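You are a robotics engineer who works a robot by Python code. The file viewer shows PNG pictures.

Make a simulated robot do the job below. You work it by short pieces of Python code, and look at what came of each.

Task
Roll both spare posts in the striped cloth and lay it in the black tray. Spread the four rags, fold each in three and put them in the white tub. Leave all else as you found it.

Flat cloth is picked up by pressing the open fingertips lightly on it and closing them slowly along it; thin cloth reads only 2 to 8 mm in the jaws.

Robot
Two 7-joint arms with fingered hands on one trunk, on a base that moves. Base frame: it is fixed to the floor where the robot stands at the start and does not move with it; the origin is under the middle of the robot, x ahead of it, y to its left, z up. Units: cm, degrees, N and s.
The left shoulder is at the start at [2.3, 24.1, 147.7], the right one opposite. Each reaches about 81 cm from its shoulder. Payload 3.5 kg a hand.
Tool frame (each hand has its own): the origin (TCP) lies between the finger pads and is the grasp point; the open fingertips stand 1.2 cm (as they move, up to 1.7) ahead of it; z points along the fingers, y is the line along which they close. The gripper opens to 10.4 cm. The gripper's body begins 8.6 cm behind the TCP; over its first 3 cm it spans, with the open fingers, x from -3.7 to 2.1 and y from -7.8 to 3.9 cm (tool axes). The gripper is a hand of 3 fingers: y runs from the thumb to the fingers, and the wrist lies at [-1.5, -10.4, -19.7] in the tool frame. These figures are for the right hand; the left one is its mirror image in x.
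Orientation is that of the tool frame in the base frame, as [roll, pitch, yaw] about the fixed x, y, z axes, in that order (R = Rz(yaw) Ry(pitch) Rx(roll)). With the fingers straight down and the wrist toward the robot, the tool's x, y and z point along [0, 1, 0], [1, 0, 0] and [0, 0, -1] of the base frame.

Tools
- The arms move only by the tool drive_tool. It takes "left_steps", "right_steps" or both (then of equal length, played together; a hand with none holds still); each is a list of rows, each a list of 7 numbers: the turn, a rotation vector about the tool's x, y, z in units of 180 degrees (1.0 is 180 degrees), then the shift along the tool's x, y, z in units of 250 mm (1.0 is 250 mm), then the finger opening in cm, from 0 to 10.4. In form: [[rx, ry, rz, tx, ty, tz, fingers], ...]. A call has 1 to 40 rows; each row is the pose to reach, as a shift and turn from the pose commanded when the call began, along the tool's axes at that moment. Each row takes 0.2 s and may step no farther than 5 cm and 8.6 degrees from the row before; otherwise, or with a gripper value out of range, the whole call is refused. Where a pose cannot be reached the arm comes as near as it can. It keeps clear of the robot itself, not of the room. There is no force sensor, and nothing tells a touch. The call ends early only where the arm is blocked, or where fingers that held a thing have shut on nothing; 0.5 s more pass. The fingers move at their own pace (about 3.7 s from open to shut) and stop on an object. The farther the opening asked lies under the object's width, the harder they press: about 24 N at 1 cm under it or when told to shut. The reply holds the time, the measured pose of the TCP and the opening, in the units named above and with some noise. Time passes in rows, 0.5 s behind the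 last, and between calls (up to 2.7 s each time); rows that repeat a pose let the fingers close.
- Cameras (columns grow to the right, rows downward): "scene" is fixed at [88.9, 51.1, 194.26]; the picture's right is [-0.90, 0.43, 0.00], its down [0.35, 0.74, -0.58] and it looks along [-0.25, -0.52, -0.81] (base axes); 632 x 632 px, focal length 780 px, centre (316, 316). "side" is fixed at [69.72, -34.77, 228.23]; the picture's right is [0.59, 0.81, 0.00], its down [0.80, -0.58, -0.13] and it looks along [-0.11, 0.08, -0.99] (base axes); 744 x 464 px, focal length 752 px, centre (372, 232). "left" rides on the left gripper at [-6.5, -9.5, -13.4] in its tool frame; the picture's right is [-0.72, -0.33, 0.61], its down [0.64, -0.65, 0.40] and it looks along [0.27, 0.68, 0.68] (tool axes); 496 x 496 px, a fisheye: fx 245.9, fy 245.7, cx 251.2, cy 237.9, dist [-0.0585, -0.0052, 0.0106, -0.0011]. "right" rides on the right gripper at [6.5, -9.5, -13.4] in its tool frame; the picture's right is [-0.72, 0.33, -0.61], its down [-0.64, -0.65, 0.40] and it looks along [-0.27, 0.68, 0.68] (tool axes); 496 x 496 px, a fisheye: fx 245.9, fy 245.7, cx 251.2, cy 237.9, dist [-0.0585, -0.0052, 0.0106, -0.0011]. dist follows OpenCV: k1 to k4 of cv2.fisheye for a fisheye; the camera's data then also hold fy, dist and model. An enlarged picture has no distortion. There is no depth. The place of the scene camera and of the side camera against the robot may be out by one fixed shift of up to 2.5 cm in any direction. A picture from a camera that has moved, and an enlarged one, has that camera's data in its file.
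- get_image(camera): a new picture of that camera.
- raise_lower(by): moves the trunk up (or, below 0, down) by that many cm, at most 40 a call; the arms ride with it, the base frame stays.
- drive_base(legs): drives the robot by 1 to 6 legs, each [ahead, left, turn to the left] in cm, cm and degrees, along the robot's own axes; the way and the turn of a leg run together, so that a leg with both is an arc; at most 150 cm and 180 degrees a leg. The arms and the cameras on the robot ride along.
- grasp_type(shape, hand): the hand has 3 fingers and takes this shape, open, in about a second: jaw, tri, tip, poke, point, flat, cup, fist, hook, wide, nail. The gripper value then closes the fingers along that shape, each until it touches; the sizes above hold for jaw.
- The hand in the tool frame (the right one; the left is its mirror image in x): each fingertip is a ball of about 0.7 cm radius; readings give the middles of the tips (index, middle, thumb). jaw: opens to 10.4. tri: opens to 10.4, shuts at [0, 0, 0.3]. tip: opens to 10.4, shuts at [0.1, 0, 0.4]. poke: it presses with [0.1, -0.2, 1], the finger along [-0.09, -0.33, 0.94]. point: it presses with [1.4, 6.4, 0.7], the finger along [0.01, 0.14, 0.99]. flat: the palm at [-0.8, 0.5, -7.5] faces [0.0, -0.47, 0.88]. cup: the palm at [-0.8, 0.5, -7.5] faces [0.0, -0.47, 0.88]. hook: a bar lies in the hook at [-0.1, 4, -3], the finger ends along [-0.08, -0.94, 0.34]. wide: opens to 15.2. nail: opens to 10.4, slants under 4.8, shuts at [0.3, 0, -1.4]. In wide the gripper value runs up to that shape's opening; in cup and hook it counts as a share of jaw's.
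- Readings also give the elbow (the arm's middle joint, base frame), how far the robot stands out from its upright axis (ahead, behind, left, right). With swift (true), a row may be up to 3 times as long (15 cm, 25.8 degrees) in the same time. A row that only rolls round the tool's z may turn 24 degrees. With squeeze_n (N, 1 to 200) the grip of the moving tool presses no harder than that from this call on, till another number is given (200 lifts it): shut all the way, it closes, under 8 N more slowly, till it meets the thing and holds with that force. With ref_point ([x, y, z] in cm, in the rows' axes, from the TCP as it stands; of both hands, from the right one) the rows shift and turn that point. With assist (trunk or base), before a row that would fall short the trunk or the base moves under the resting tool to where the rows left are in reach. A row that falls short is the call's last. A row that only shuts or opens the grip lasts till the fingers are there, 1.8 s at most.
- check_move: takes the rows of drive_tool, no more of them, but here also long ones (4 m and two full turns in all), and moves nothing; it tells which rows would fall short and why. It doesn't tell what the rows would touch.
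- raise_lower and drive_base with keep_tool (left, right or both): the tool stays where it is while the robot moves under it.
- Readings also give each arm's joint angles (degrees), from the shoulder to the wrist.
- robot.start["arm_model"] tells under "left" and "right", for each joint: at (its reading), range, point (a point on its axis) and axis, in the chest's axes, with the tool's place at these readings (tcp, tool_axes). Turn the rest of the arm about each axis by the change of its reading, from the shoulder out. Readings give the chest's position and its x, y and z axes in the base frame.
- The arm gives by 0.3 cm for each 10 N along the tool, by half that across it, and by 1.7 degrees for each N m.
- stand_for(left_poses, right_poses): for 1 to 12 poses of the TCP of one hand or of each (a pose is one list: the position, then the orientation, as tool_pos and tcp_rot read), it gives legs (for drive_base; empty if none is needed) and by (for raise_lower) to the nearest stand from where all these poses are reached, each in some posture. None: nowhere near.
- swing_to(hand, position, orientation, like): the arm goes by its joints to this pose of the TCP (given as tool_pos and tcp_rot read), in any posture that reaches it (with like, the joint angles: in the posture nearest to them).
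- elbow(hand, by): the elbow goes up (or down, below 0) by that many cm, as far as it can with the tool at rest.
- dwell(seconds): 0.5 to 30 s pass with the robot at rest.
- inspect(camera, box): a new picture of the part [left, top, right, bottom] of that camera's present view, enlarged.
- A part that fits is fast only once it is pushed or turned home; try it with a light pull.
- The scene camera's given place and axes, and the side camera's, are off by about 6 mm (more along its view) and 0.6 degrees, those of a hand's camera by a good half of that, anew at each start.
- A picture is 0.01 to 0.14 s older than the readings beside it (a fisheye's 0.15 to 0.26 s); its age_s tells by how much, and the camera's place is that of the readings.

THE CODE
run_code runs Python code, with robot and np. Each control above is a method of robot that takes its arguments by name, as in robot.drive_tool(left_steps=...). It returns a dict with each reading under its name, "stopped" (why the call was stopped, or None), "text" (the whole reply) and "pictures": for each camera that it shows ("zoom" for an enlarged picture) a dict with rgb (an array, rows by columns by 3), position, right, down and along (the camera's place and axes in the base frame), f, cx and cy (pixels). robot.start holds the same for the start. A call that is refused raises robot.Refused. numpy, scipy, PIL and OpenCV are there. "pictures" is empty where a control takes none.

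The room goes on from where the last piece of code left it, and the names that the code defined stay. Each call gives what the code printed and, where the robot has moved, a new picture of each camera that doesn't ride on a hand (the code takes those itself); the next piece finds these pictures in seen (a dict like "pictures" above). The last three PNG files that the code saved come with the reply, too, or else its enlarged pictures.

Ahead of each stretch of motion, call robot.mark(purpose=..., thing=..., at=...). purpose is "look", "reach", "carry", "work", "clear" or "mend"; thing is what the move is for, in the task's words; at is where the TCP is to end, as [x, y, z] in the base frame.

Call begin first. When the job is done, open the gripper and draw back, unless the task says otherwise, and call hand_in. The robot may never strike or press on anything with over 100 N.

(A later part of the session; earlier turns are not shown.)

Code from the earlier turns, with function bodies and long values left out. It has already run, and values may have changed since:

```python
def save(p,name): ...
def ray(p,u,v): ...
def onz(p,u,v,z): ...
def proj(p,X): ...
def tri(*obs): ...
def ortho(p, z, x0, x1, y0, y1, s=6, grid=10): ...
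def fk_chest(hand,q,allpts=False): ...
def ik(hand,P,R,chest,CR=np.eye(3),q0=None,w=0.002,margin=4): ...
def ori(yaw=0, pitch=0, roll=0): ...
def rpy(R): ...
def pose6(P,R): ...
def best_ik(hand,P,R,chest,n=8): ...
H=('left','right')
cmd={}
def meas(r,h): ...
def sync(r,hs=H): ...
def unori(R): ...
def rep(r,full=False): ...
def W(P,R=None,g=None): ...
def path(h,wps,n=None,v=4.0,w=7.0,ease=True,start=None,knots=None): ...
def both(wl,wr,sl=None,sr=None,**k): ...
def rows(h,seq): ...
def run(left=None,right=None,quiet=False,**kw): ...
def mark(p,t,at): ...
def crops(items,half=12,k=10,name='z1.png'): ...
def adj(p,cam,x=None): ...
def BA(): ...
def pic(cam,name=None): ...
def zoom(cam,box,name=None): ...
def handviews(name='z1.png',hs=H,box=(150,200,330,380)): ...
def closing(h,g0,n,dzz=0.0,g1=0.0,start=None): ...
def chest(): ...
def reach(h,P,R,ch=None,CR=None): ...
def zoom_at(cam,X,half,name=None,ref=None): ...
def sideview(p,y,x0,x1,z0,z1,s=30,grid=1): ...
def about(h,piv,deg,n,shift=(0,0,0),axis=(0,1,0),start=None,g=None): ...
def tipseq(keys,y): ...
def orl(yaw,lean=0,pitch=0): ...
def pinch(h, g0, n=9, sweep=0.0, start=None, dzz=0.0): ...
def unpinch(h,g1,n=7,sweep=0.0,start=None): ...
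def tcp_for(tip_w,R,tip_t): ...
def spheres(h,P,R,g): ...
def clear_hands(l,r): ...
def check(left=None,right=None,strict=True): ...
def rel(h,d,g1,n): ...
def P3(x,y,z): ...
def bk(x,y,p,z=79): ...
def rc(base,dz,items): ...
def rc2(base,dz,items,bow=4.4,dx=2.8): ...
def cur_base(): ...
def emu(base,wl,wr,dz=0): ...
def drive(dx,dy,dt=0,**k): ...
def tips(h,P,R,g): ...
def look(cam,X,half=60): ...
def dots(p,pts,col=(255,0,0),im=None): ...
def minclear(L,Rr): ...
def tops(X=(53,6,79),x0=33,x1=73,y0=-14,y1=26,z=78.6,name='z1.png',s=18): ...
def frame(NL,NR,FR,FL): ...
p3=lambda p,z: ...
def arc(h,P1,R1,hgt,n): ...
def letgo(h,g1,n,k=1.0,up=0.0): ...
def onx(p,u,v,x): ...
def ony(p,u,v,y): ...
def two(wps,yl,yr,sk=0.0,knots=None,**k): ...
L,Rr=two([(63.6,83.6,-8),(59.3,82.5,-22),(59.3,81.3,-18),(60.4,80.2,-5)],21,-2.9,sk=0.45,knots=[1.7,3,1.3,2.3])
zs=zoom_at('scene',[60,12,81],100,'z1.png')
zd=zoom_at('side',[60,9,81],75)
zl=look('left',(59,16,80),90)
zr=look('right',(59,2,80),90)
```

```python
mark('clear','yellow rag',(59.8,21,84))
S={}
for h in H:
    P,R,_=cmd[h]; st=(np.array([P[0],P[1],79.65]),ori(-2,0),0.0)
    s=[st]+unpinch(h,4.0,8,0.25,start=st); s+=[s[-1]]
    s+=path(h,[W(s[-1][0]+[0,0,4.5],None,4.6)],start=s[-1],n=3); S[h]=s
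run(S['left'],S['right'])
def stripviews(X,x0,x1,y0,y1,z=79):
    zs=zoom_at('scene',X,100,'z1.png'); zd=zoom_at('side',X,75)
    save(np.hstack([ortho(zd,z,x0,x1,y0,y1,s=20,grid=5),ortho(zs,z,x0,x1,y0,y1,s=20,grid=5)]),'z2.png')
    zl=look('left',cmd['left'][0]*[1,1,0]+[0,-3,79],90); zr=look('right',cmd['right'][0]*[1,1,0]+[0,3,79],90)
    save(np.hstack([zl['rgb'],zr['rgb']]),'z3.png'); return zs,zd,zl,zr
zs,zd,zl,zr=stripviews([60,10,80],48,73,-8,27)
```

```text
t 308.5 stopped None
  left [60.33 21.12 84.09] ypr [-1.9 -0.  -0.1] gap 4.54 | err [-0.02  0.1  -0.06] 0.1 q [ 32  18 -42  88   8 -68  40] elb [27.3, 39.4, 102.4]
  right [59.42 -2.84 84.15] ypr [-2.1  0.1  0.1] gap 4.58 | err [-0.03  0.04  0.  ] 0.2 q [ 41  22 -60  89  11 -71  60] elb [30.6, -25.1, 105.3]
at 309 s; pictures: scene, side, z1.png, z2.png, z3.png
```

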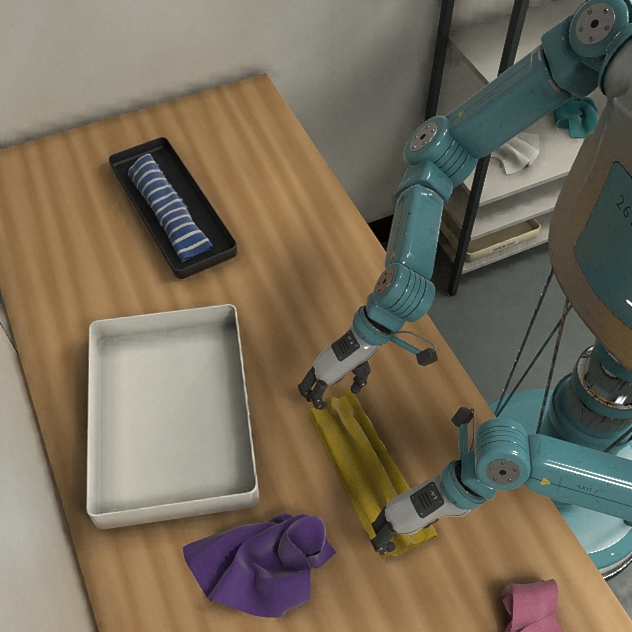

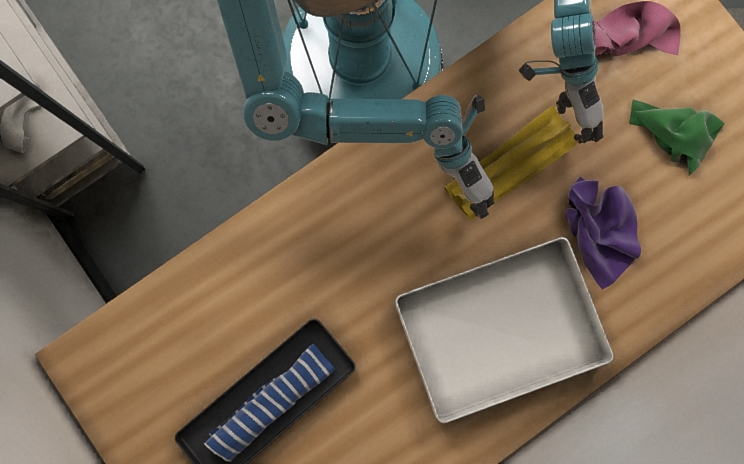

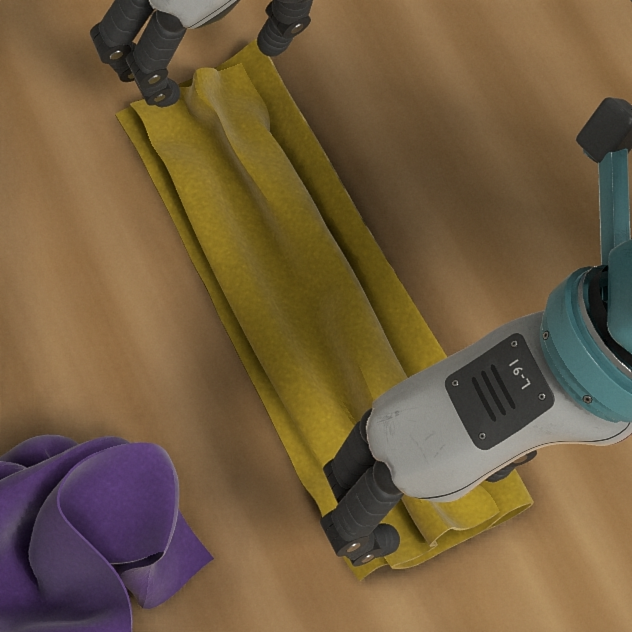

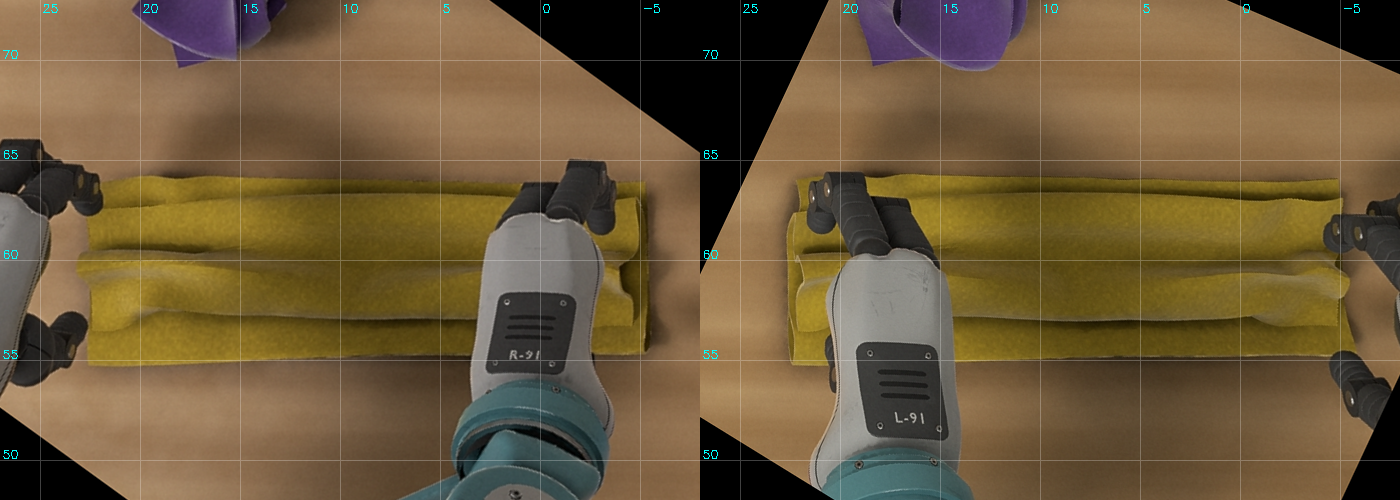

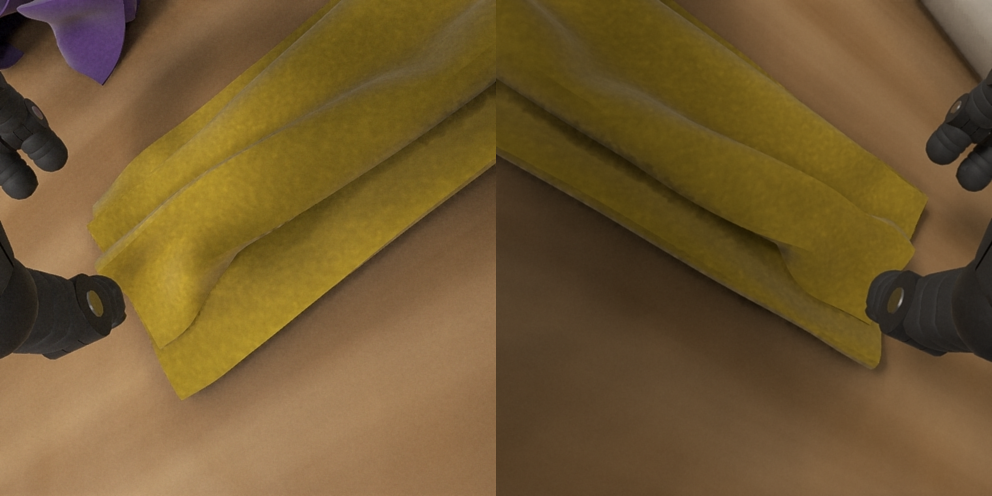

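```python
ts=zoom_at('scene',[84,-13,81],135,'z1.png'); td=zoom_at('side',[84,-13,81],110)
save(np.hstack([ortho(td,78.6,62,106,-38,12,s=14,grid=5),ortho(ts,78.6,62,106,-38,12,s=14,grid=5)]),'z2.png')
save(np.hstack([ortho(td,84.6,62,106,-38,12,s=14,grid=5),ortho(ts,84.6,62,106,-38,12,s=14,grid=5)]),'z3.png')
```

```text
at 309 s; pictures: z1.png, z2.png, z3.png
```

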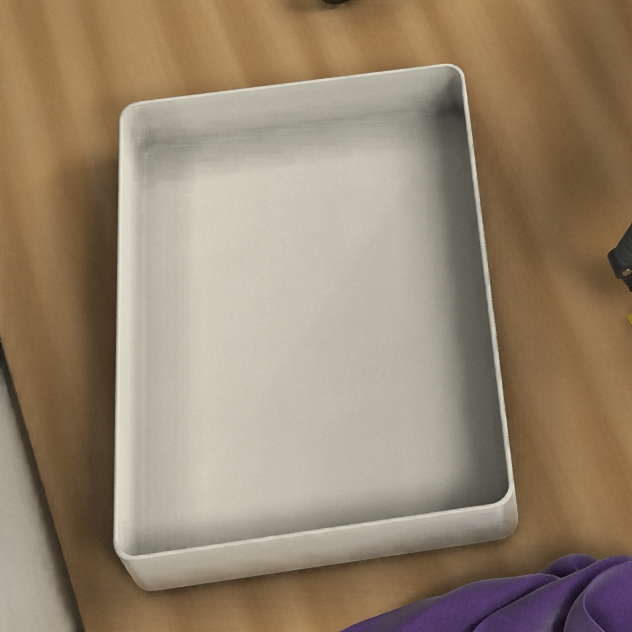

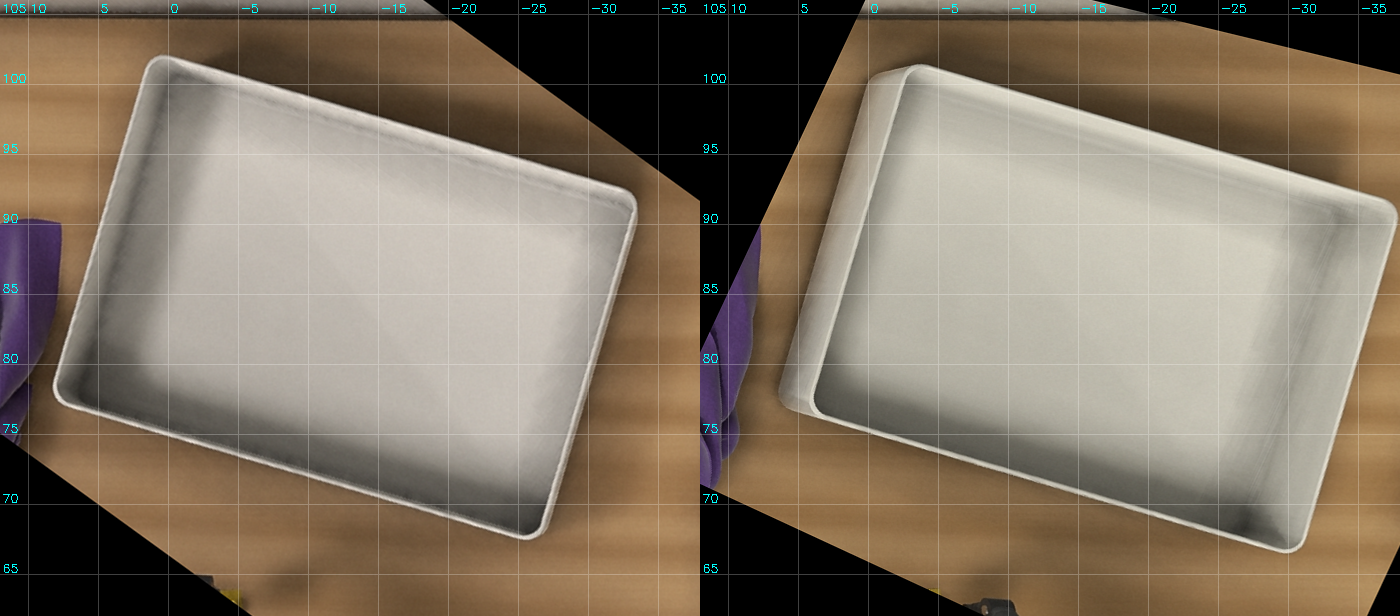

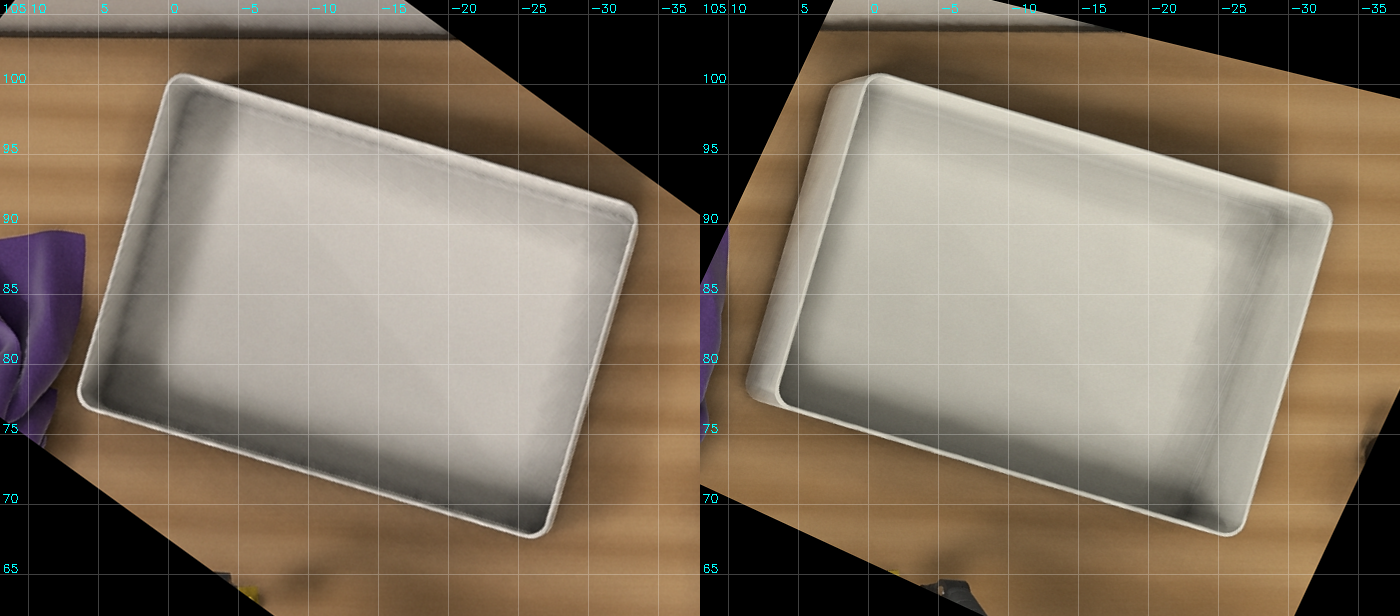

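```python
TC=np.array([84.25,-13.45]); TY=-16.3
ta=np.array([np.cos(np.radians(TY)),np.sin(np.radians(TY))]); tb=np.array([-ta[1],ta[0]])
def tub(a,b,z): return p3(TC+a*ta+b*tb,z)
gl=(np.array([59.6,19.2,79.4]),ori(0),4.5); gr=(np.array([59.7,-1.7,79.4]),ori(0),4.5)
mark('reach','yellow rag',gl[0])
L,Rr=both([W(gl[0]+[0,0,2.5],gl[1],4.5),gl],[W(gr[0]+[0,0,2.5],gr[1],4.5),gr],knots=[2,2])
L+=pinch('left',4.5,11,0,start=gl); Rr+=pinch('right',4.5,11,0,start=gr)
print(minclear(L,Rr)); run(L,Rr,squeeze_n=20)
zs,zd,zl,zr=stripviews([60,10,80],48,73,-8,27)
```

```text
(np.float64(2.9), array([49., 12., 96.]), array([50.,  5., 96.]))
t 312.8 stopped None
  left [59.58 19.27 79.42] ypr [-0.2  0.1 -0.2] gap 0.76 | err [-0.02  0.07  0.02] 0.3 q [ 29  13 -43  80   2 -62  44] elb [26.4, 37.1, 101.4]
  right [59.69 -1.67 79.45] ypr [ 0.1 -0.1  0. ] gap 0.62 | err [-0.01  0.03  0.05] 0.1 q [ 40  18 -63  79   8 -62  60] elb [30.5, -23.2, 104.5]
at 313 s; pictures: scene, side, z1.png, z2.png, z3.png
```

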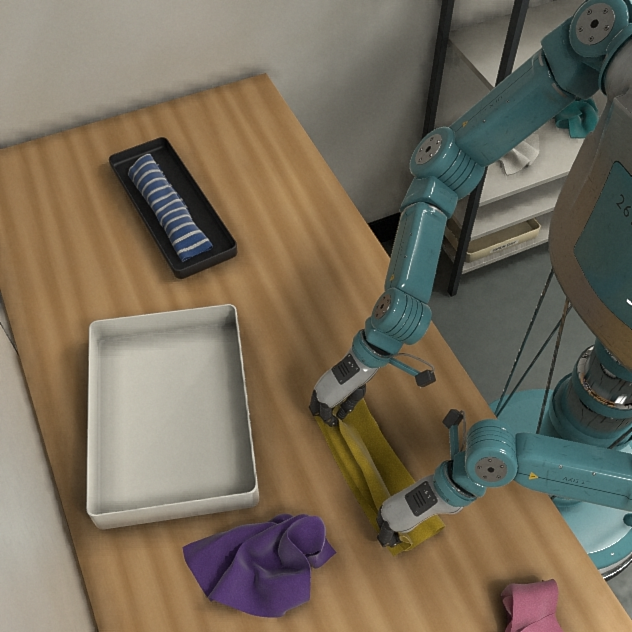

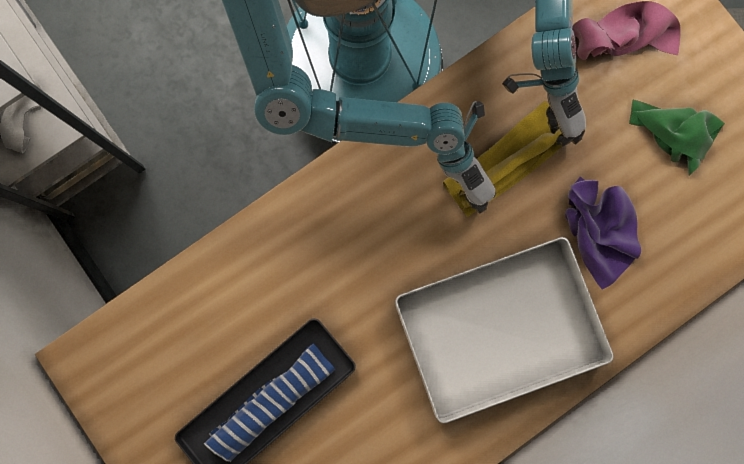

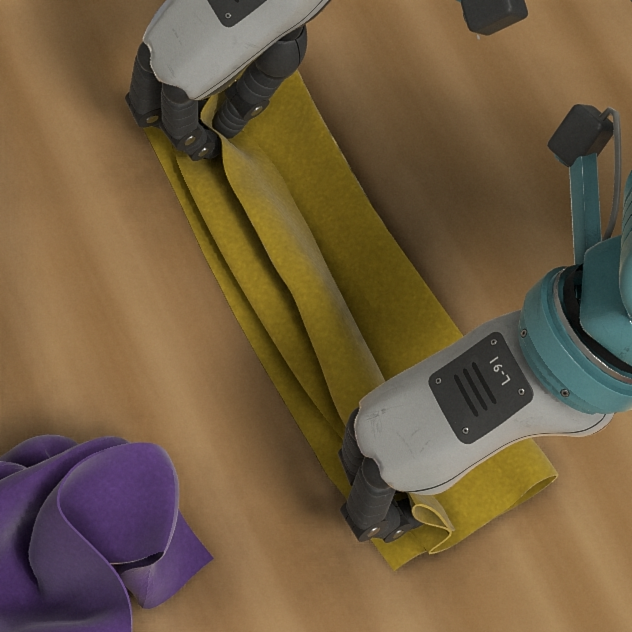

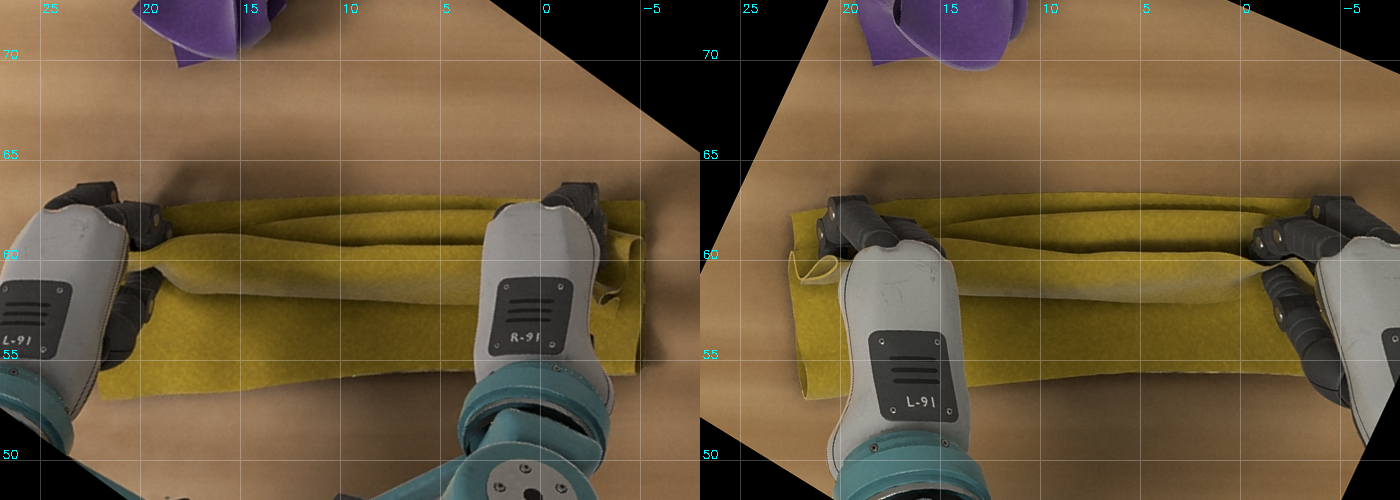

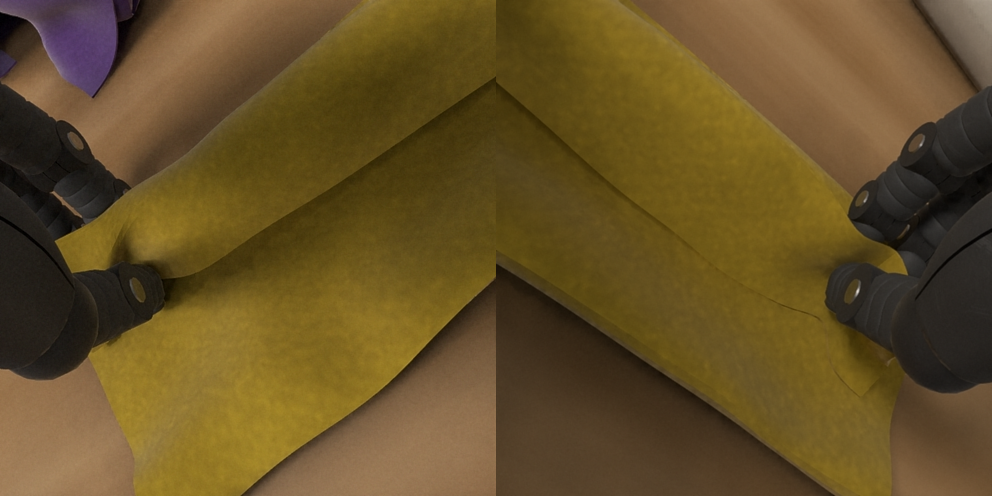

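```python
mark('mend','yellow rag (iron out top layer)',(57.8,19.2,79.2))
S={}
for h in H:
    P,R,_=cmd[h]; st=(np.array([P[0]-0.6,P[1],79.0]),R,0.0)
    s=[(np.array([P[0]-0.5,P[1],79.4]),R,0.0),st]+unpinch(h,5.8,11,0.4,start=st); S[h]=s
run(S['left'],S['right'])
zs,zd,zl,zr=stripviews([58,10,80],46,71,-8,27)
```

```text
t 316.5 stopped None
  left [57.85 19.26 79.3 ] ypr [-0.2  0.6 -0.1] gap 5.78 | err [0.01 0.06 0.3 ] 0.6 q [ 26  15 -44  84   0 -63  45] elb [25.0, 37.7, 100.8]
  right [57.89 -1.64 79.35] ypr [ 0.1  0.4 -0. ] gap 5.31 | err [-0.05  0.06  0.35] 0.4 q [ 38  20 -63  83   6 -64  62] elb [29.4, -24.0, 103.9]
at 317 s; pictures: scene, side, z1.png, z2.png, z3.png
```

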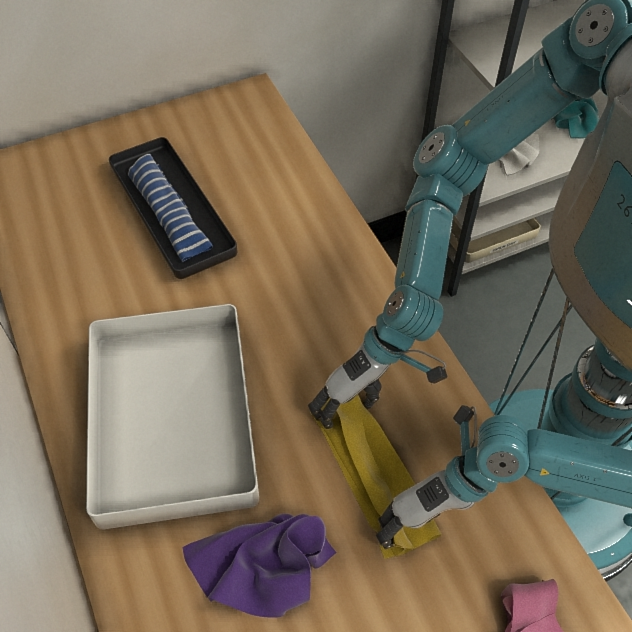

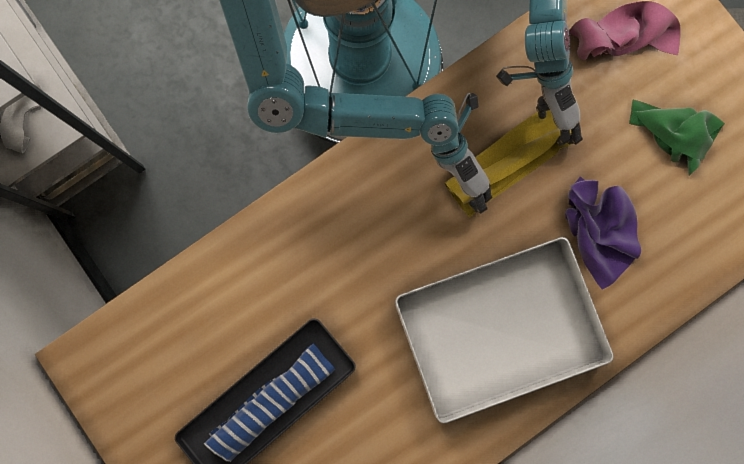

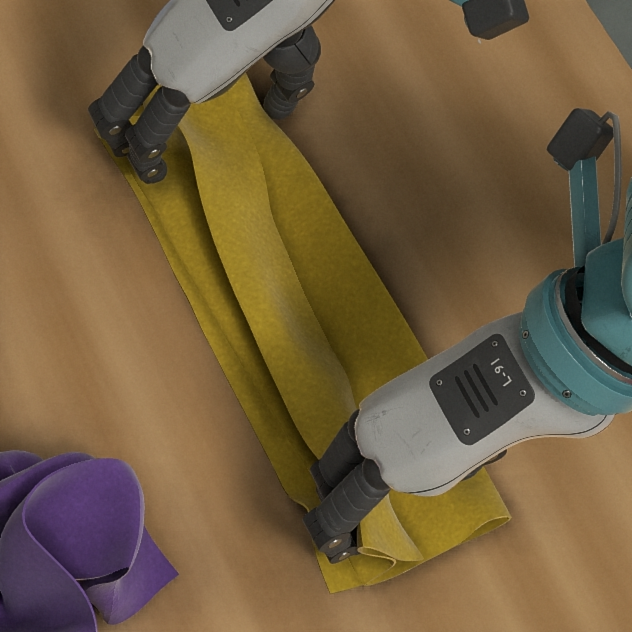

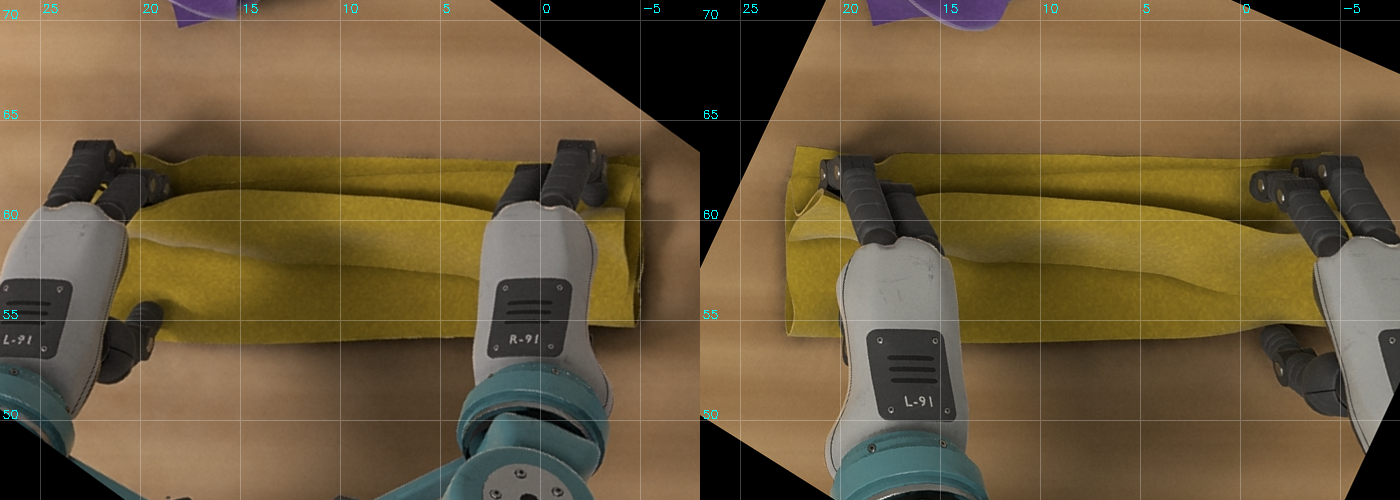

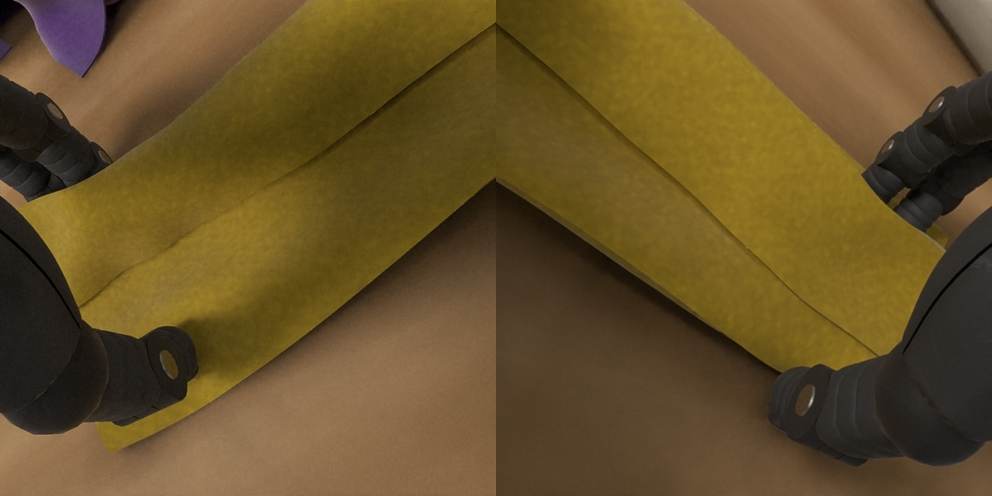

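```python
mark('mend','yellow rag (draw out top layer)',(57,17,80))
R=ori(-12); g=(np.array([60.0,17.0,80.35]),R,4.4)
L=path('left',[W((58.6,19.0,80.9),ori(-4),5.6),W(g[0]+[0,0,0.5],R,4.8),g],knots=[2,2,1])+closing('left',4.4,7,start=g)
print(minclear(L,[cmd['right']]*len(L))); run(L,squeeze_n=20)
save(np.hstack([look('left',(59,15,80),70)['rgb'],look('right',(59,15,80),50)['rgb']]),'z3.png'); a=zoom_at('scene',(59,16,80),60,'z1.png')
```

```text
(np.float64(3.1), array([49., 12., 95.]), array([48.,  5., 93.]))
t 323.5 stopped None
  left [59.96 17.01 80.33] ypr [-11.7  -0.   -0. ] gap 0.0 | err [-0.04  0.01 -0.02] 0.3 q [ 32  14 -46  79  10 -58  33] elb [27.7, 37.3, 102.2]
  right [58.   -1.61 79.39] ypr [ 0.   0.6 -0.1] gap 5.78 | err [0.06 0.09 0.39] 0.6 q [ 38  20 -63  83   6 -64  62] elb [29.4, -23.9, 103.9]
at 326 s; pictures: scene, side, z3.png, z1.png
```

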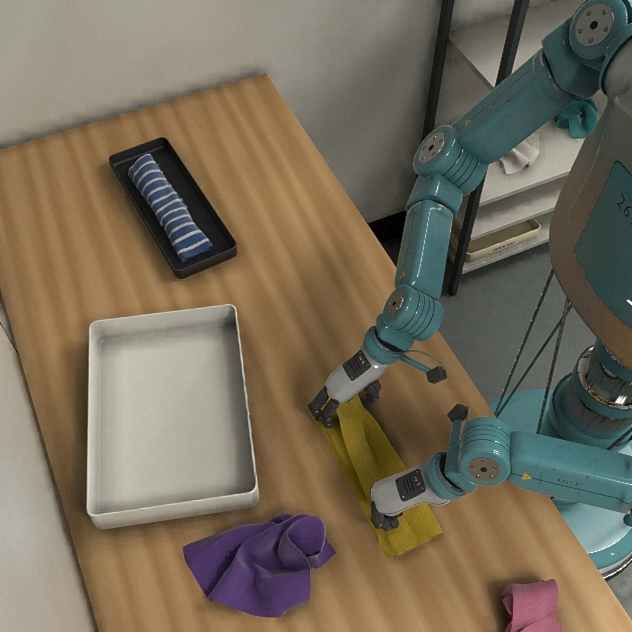

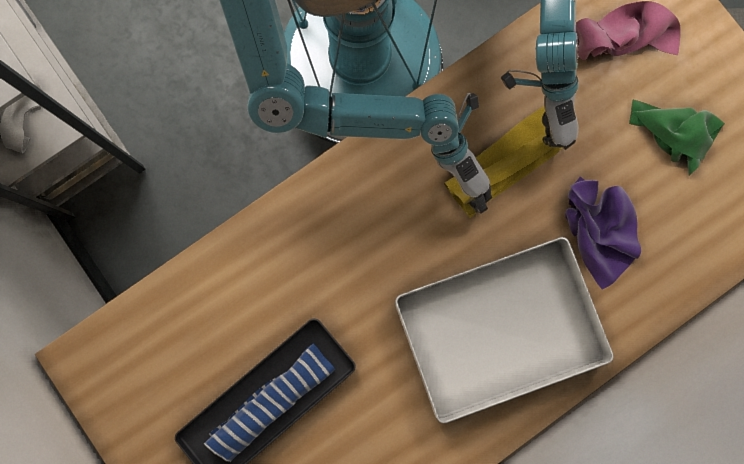

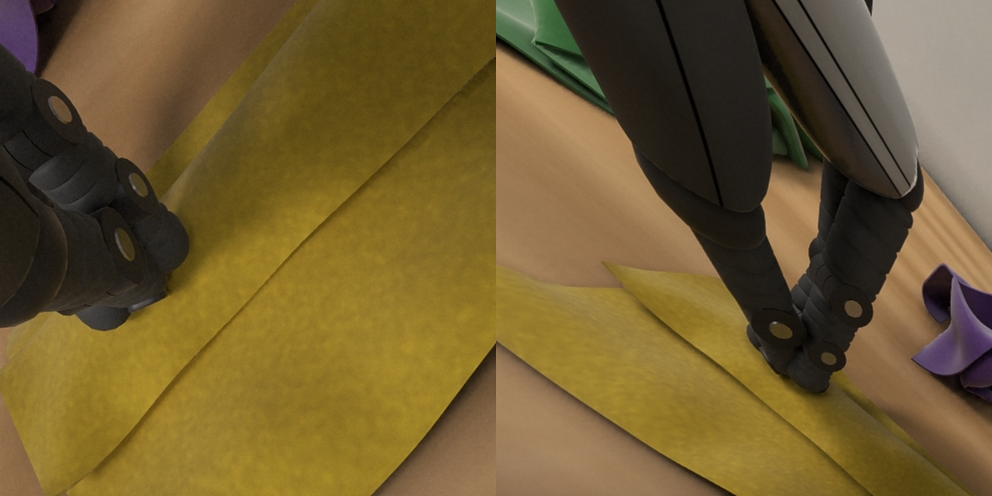

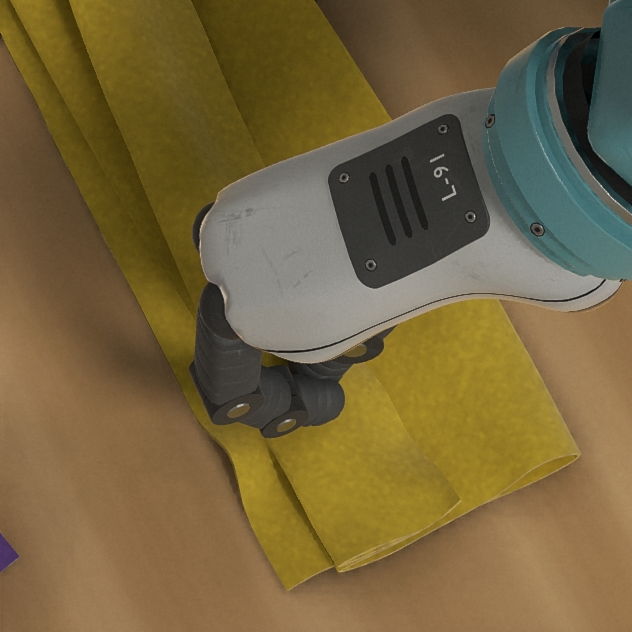

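```python
zs=zoom_at('scene',(59,17,79),60); zd=zoom_at('side',(59,12,79),55)
save(np.hstack([ortho(zd,78.9,51,67,2,26,s=32,grid=2),ortho(zs,78.9,51,67,2,26,s=32,grid=2)]),'z2.png')
a=zoom_at('scene',(59,22,79),26,'z1.png')
```

```text
at 331 s; pictures: z2.png, z1.png
```

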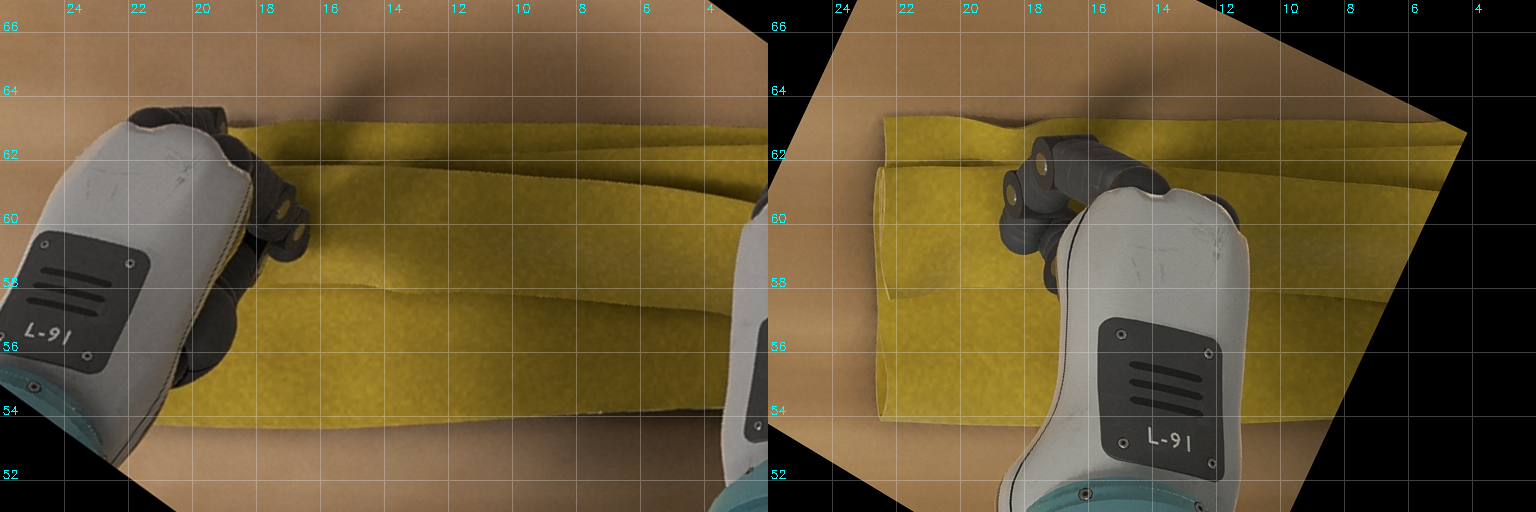

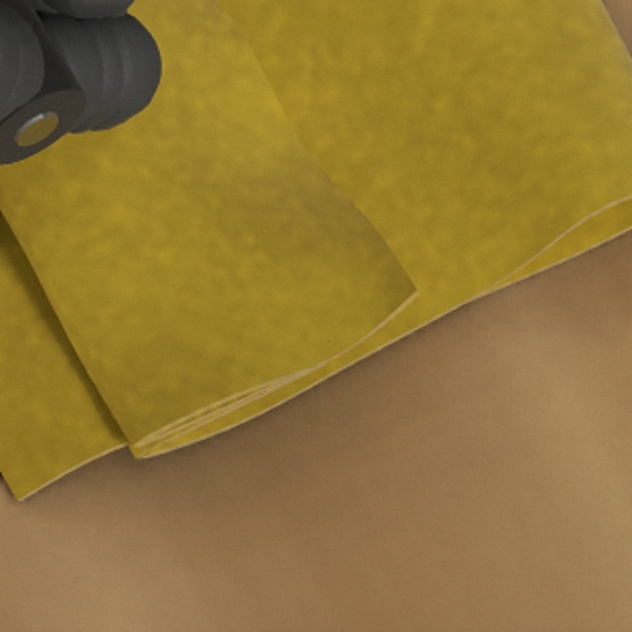

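```python
R=ori(0); st=(np.array([60.72,20.0,79.1]),R,2.6)
L=path('left',[W((60.4,18.5,81.3),ori(-6),2.0),W(st[0]+[0,0,1.5],R,2.6),st],knots=[2,2,2])
yh=R[:,1]
L+=[(st[0]-yh*0.5*(g-2.6),R,float(g)) for g in np.linspace(2.6,6.4,10)[1:]]; L+=[L[-1]]
run(L)
zs=zoom_at('scene',(59,17,79),60); zd=zoom_at('side',(59,12,79),55)
save(np.hstack([ortho(zd,78.9,49,67,0,26,s=28,grid=2),ortho(zs,78.9,49,67,0,26,s=28,grid=2)]),'z2.png')
a=zoom_at('scene',(58,21,79),32,'z1.png'); save(look('left',(58,17,79),80),'z3.png')
```

```text
t 336.3 stopped None
  left [58.97 19.95 79.37] ypr [ 0.2 -0.  -0.2] gap 6.92 | err [ 0.15 -0.05  0.27] 0.3 q [ 28  15 -43  82   2 -62  45] elb [25.9, 37.8, 101.3]
  right [58.04 -1.6  79.39] ypr [ 0.1  0.6 -0. ] gap 5.77 | err [0.1  0.1  0.39] 0.6 q [ 38  20 -63  83   6 -64  62] elb [29.4, -23.9, 104.0]
at 336 s; pictures: scene, side, z2.png, z1.png, z3.png
```

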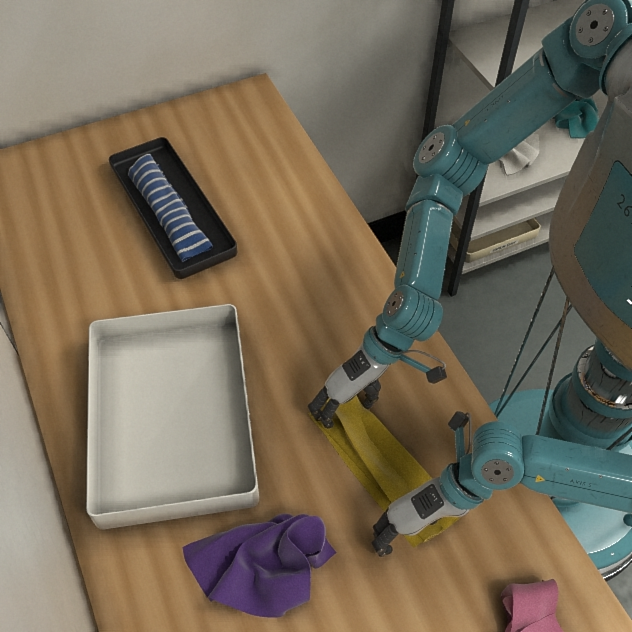

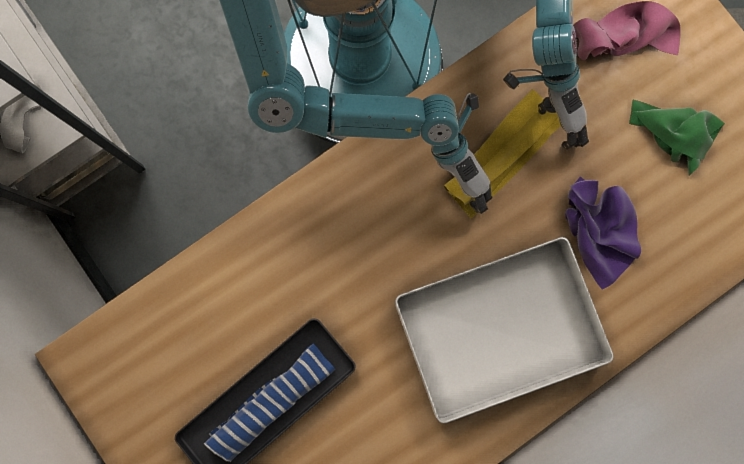

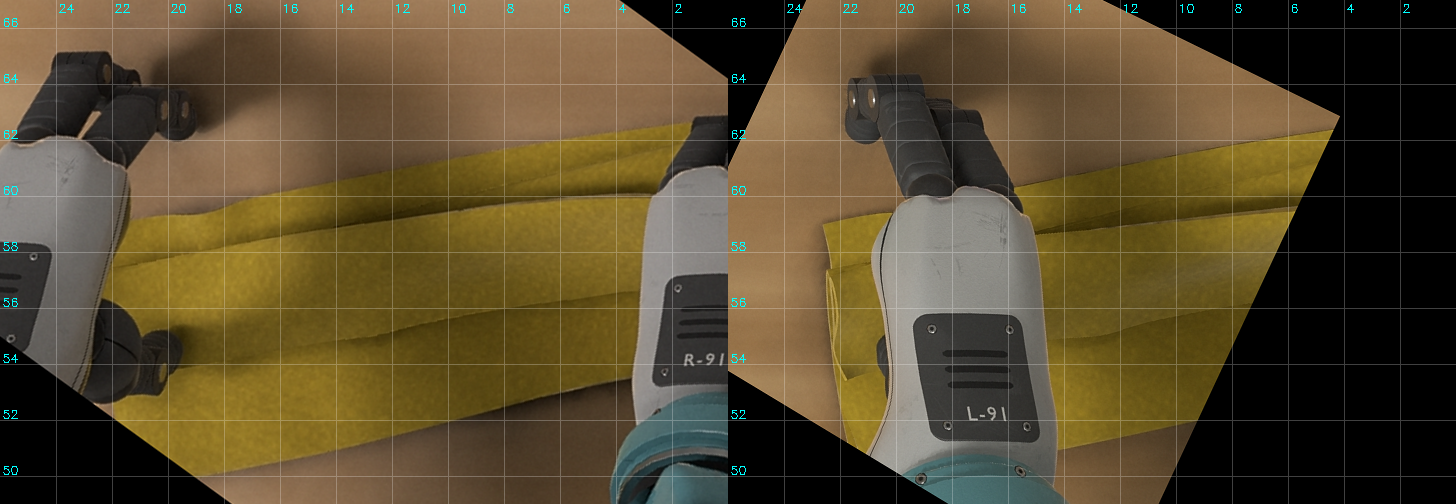

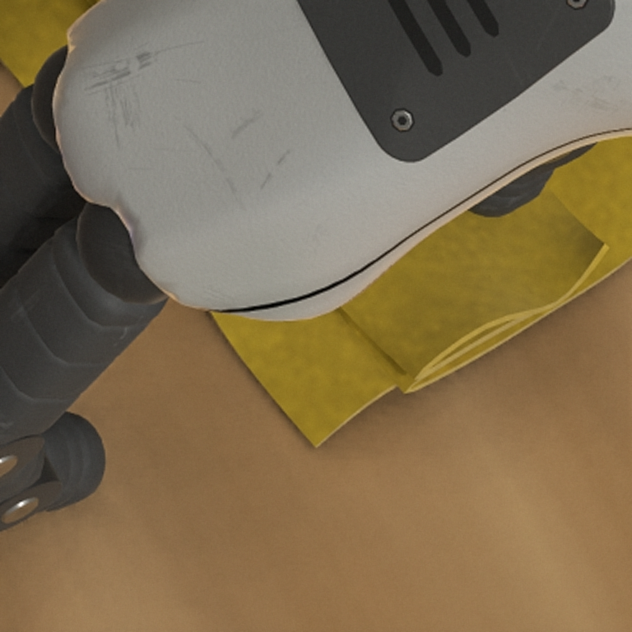

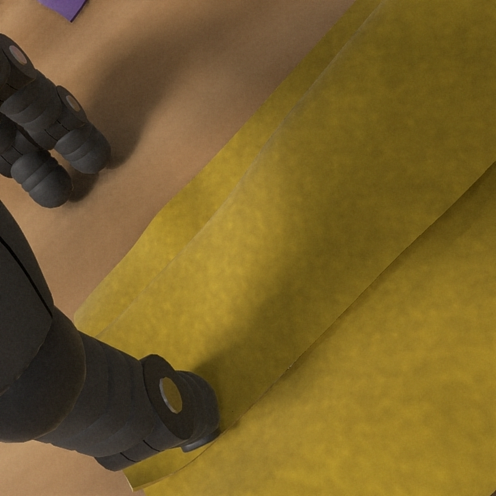

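```python
mark('reach','yellow rag',(56.2,18.3,79.1))
L,Rr=both([W((58.6,19.9,81.8),ori(-6),6.0),W((56.2,18.3,83),ori(-65),4.0)],[W((58,-1.6,81.8),ori(8),5.5),W((59.4,-1.1,83),ori(85),4.0)],knots=[2,11])
print(len(L),minclear(L,Rr)); check(L,Rr); run(L,Rr)
zs,zd,zl,zr=stripviews([57,10,80],45,70,-8,27,z=78.9)
save(np.hstack([ortho(zl,78.9,47,65,10,28,s=28,grid=2),ortho(zr,78.9,49,67,-9,9,s=28,grid=2)]),'z1.png')
```

```text
13 (np.float64(4.6), array([48., 13., 94.]), array([47.,  5., 94.]))
check: every row is in reach
t 340.1 stopped None
  left [56.2  18.29 82.94] ypr [-64.9   0.1   0. ] gap 4.07 | err [ 0.   -0.01 -0.06] 0.1 q [ 43  28 -56  80  66 -53 -33] elb [30.4, 44.3, 106.8]
  right [59.41 -1.18 82.99] ypr [84.9 -0.  -0.1] gap 4.03 | err [ 0.01 -0.08 -0.01] 0.1 q [ 59  21 -72  55  95 -55 -67] elb [36.4, -24.2, 111.4]
at 340 s; pictures: scene, side, z2.png, z3.png, z1.png
```

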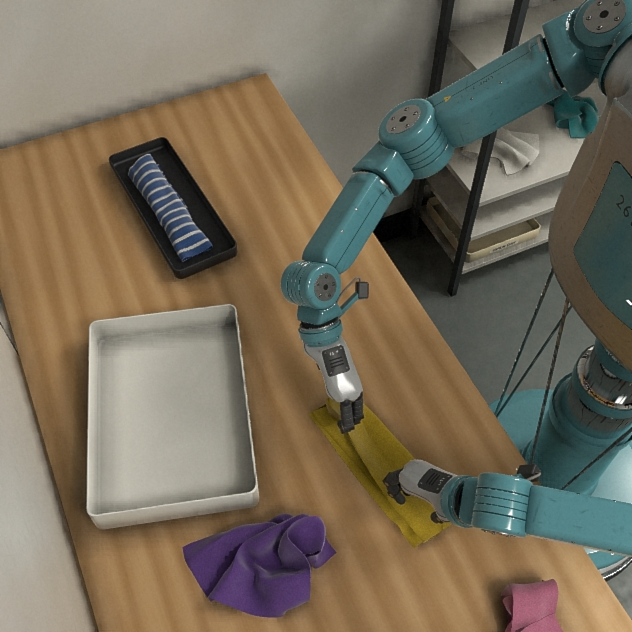

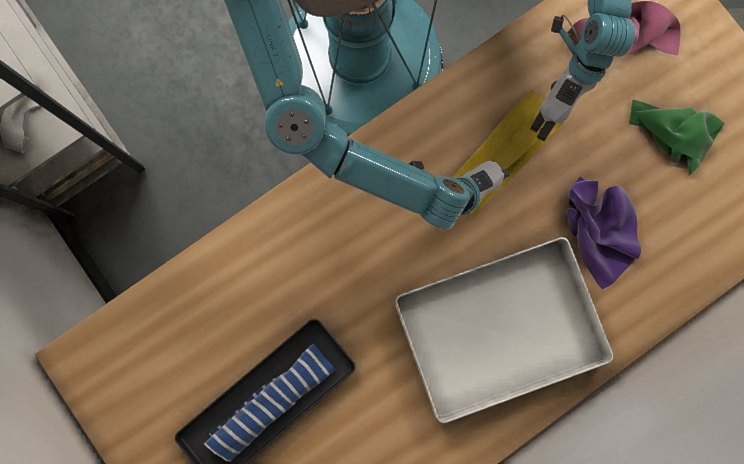

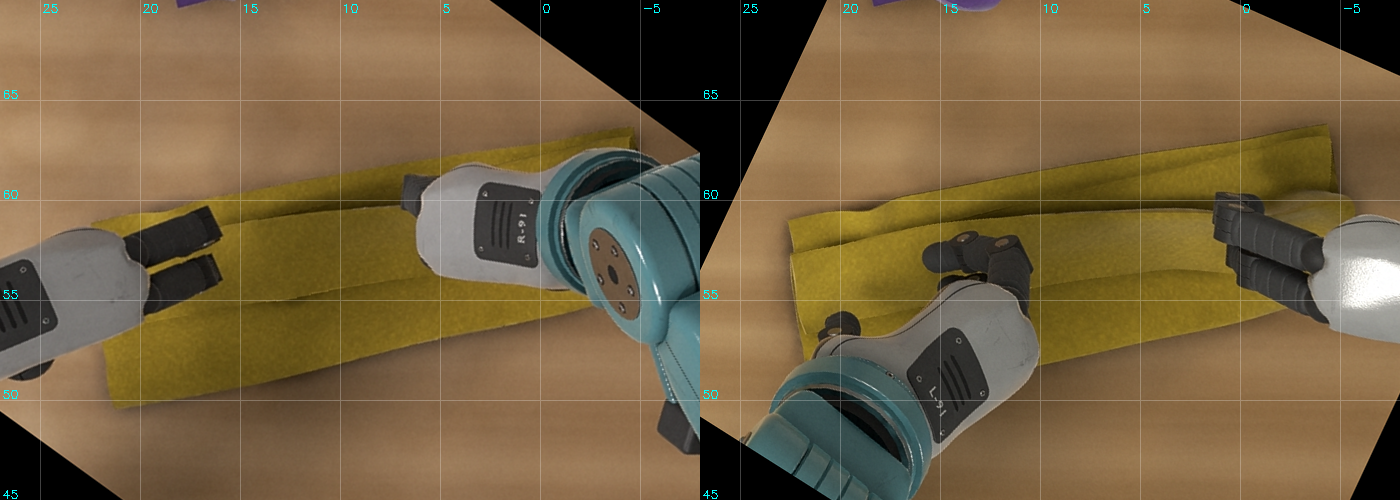

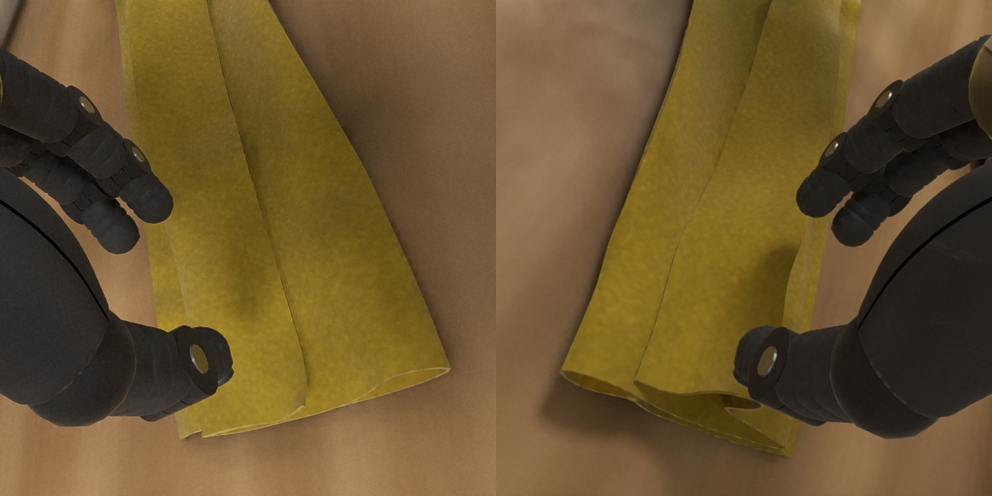

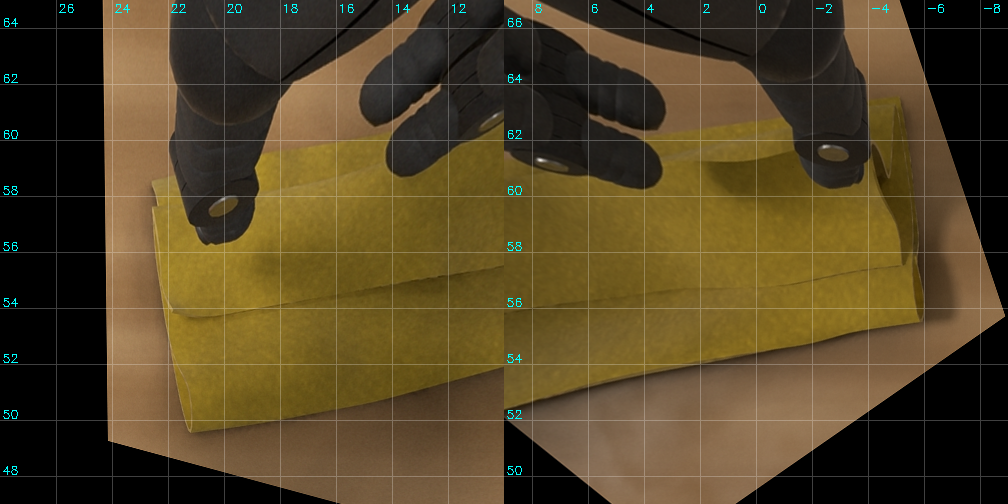

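```python
gl=(np.array([55.6,18.2,79.05]),ori(-68),4.0); gr=(np.array([58.7,-1.0,79.05]),ori(86),4.0)
L,Rr=both([W(gl[0]+[0,0,2.2],gl[1],4.0),gl],[W(gr[0]+[0,0,2.2],gr[1],4.0),gr],knots=[2,2])
L+=pinch('left',4.0,11,0.85,start=gl); Rr+=pinch('right',4.0,11,0.85,start=gr)
print(minclear(L,Rr)); run(L,Rr,squeeze_n=20)
zs,zd,zl,zr=stripviews([57,10,80],45,70,-8,27,z=78.9)
```

```text
(np.float64(7.2), array([57., 13., 82.]), array([58.,  4., 82.]))
t 343.6 stopped None
  left [56.3  16.61 79.42] ypr [-67.9   0.3   0.2] gap 1.22 | err [ 0.06 -0.01  0.37] 0.4 q [ 42  23 -57  70  68 -50 -42] elb [30.9, 41.5, 105.9]
  right [58.86  0.72 79.31] ypr [85.8  0.  -0.2] gap 0.74 | err [0.04 0.02 0.26] 0.3 q [ 56  14 -71  45  95 -54 -74] elb [36.3, -20.8, 109.8]
at 344 s; pictures: scene, side, z1.png, z2.png, z3.png
```

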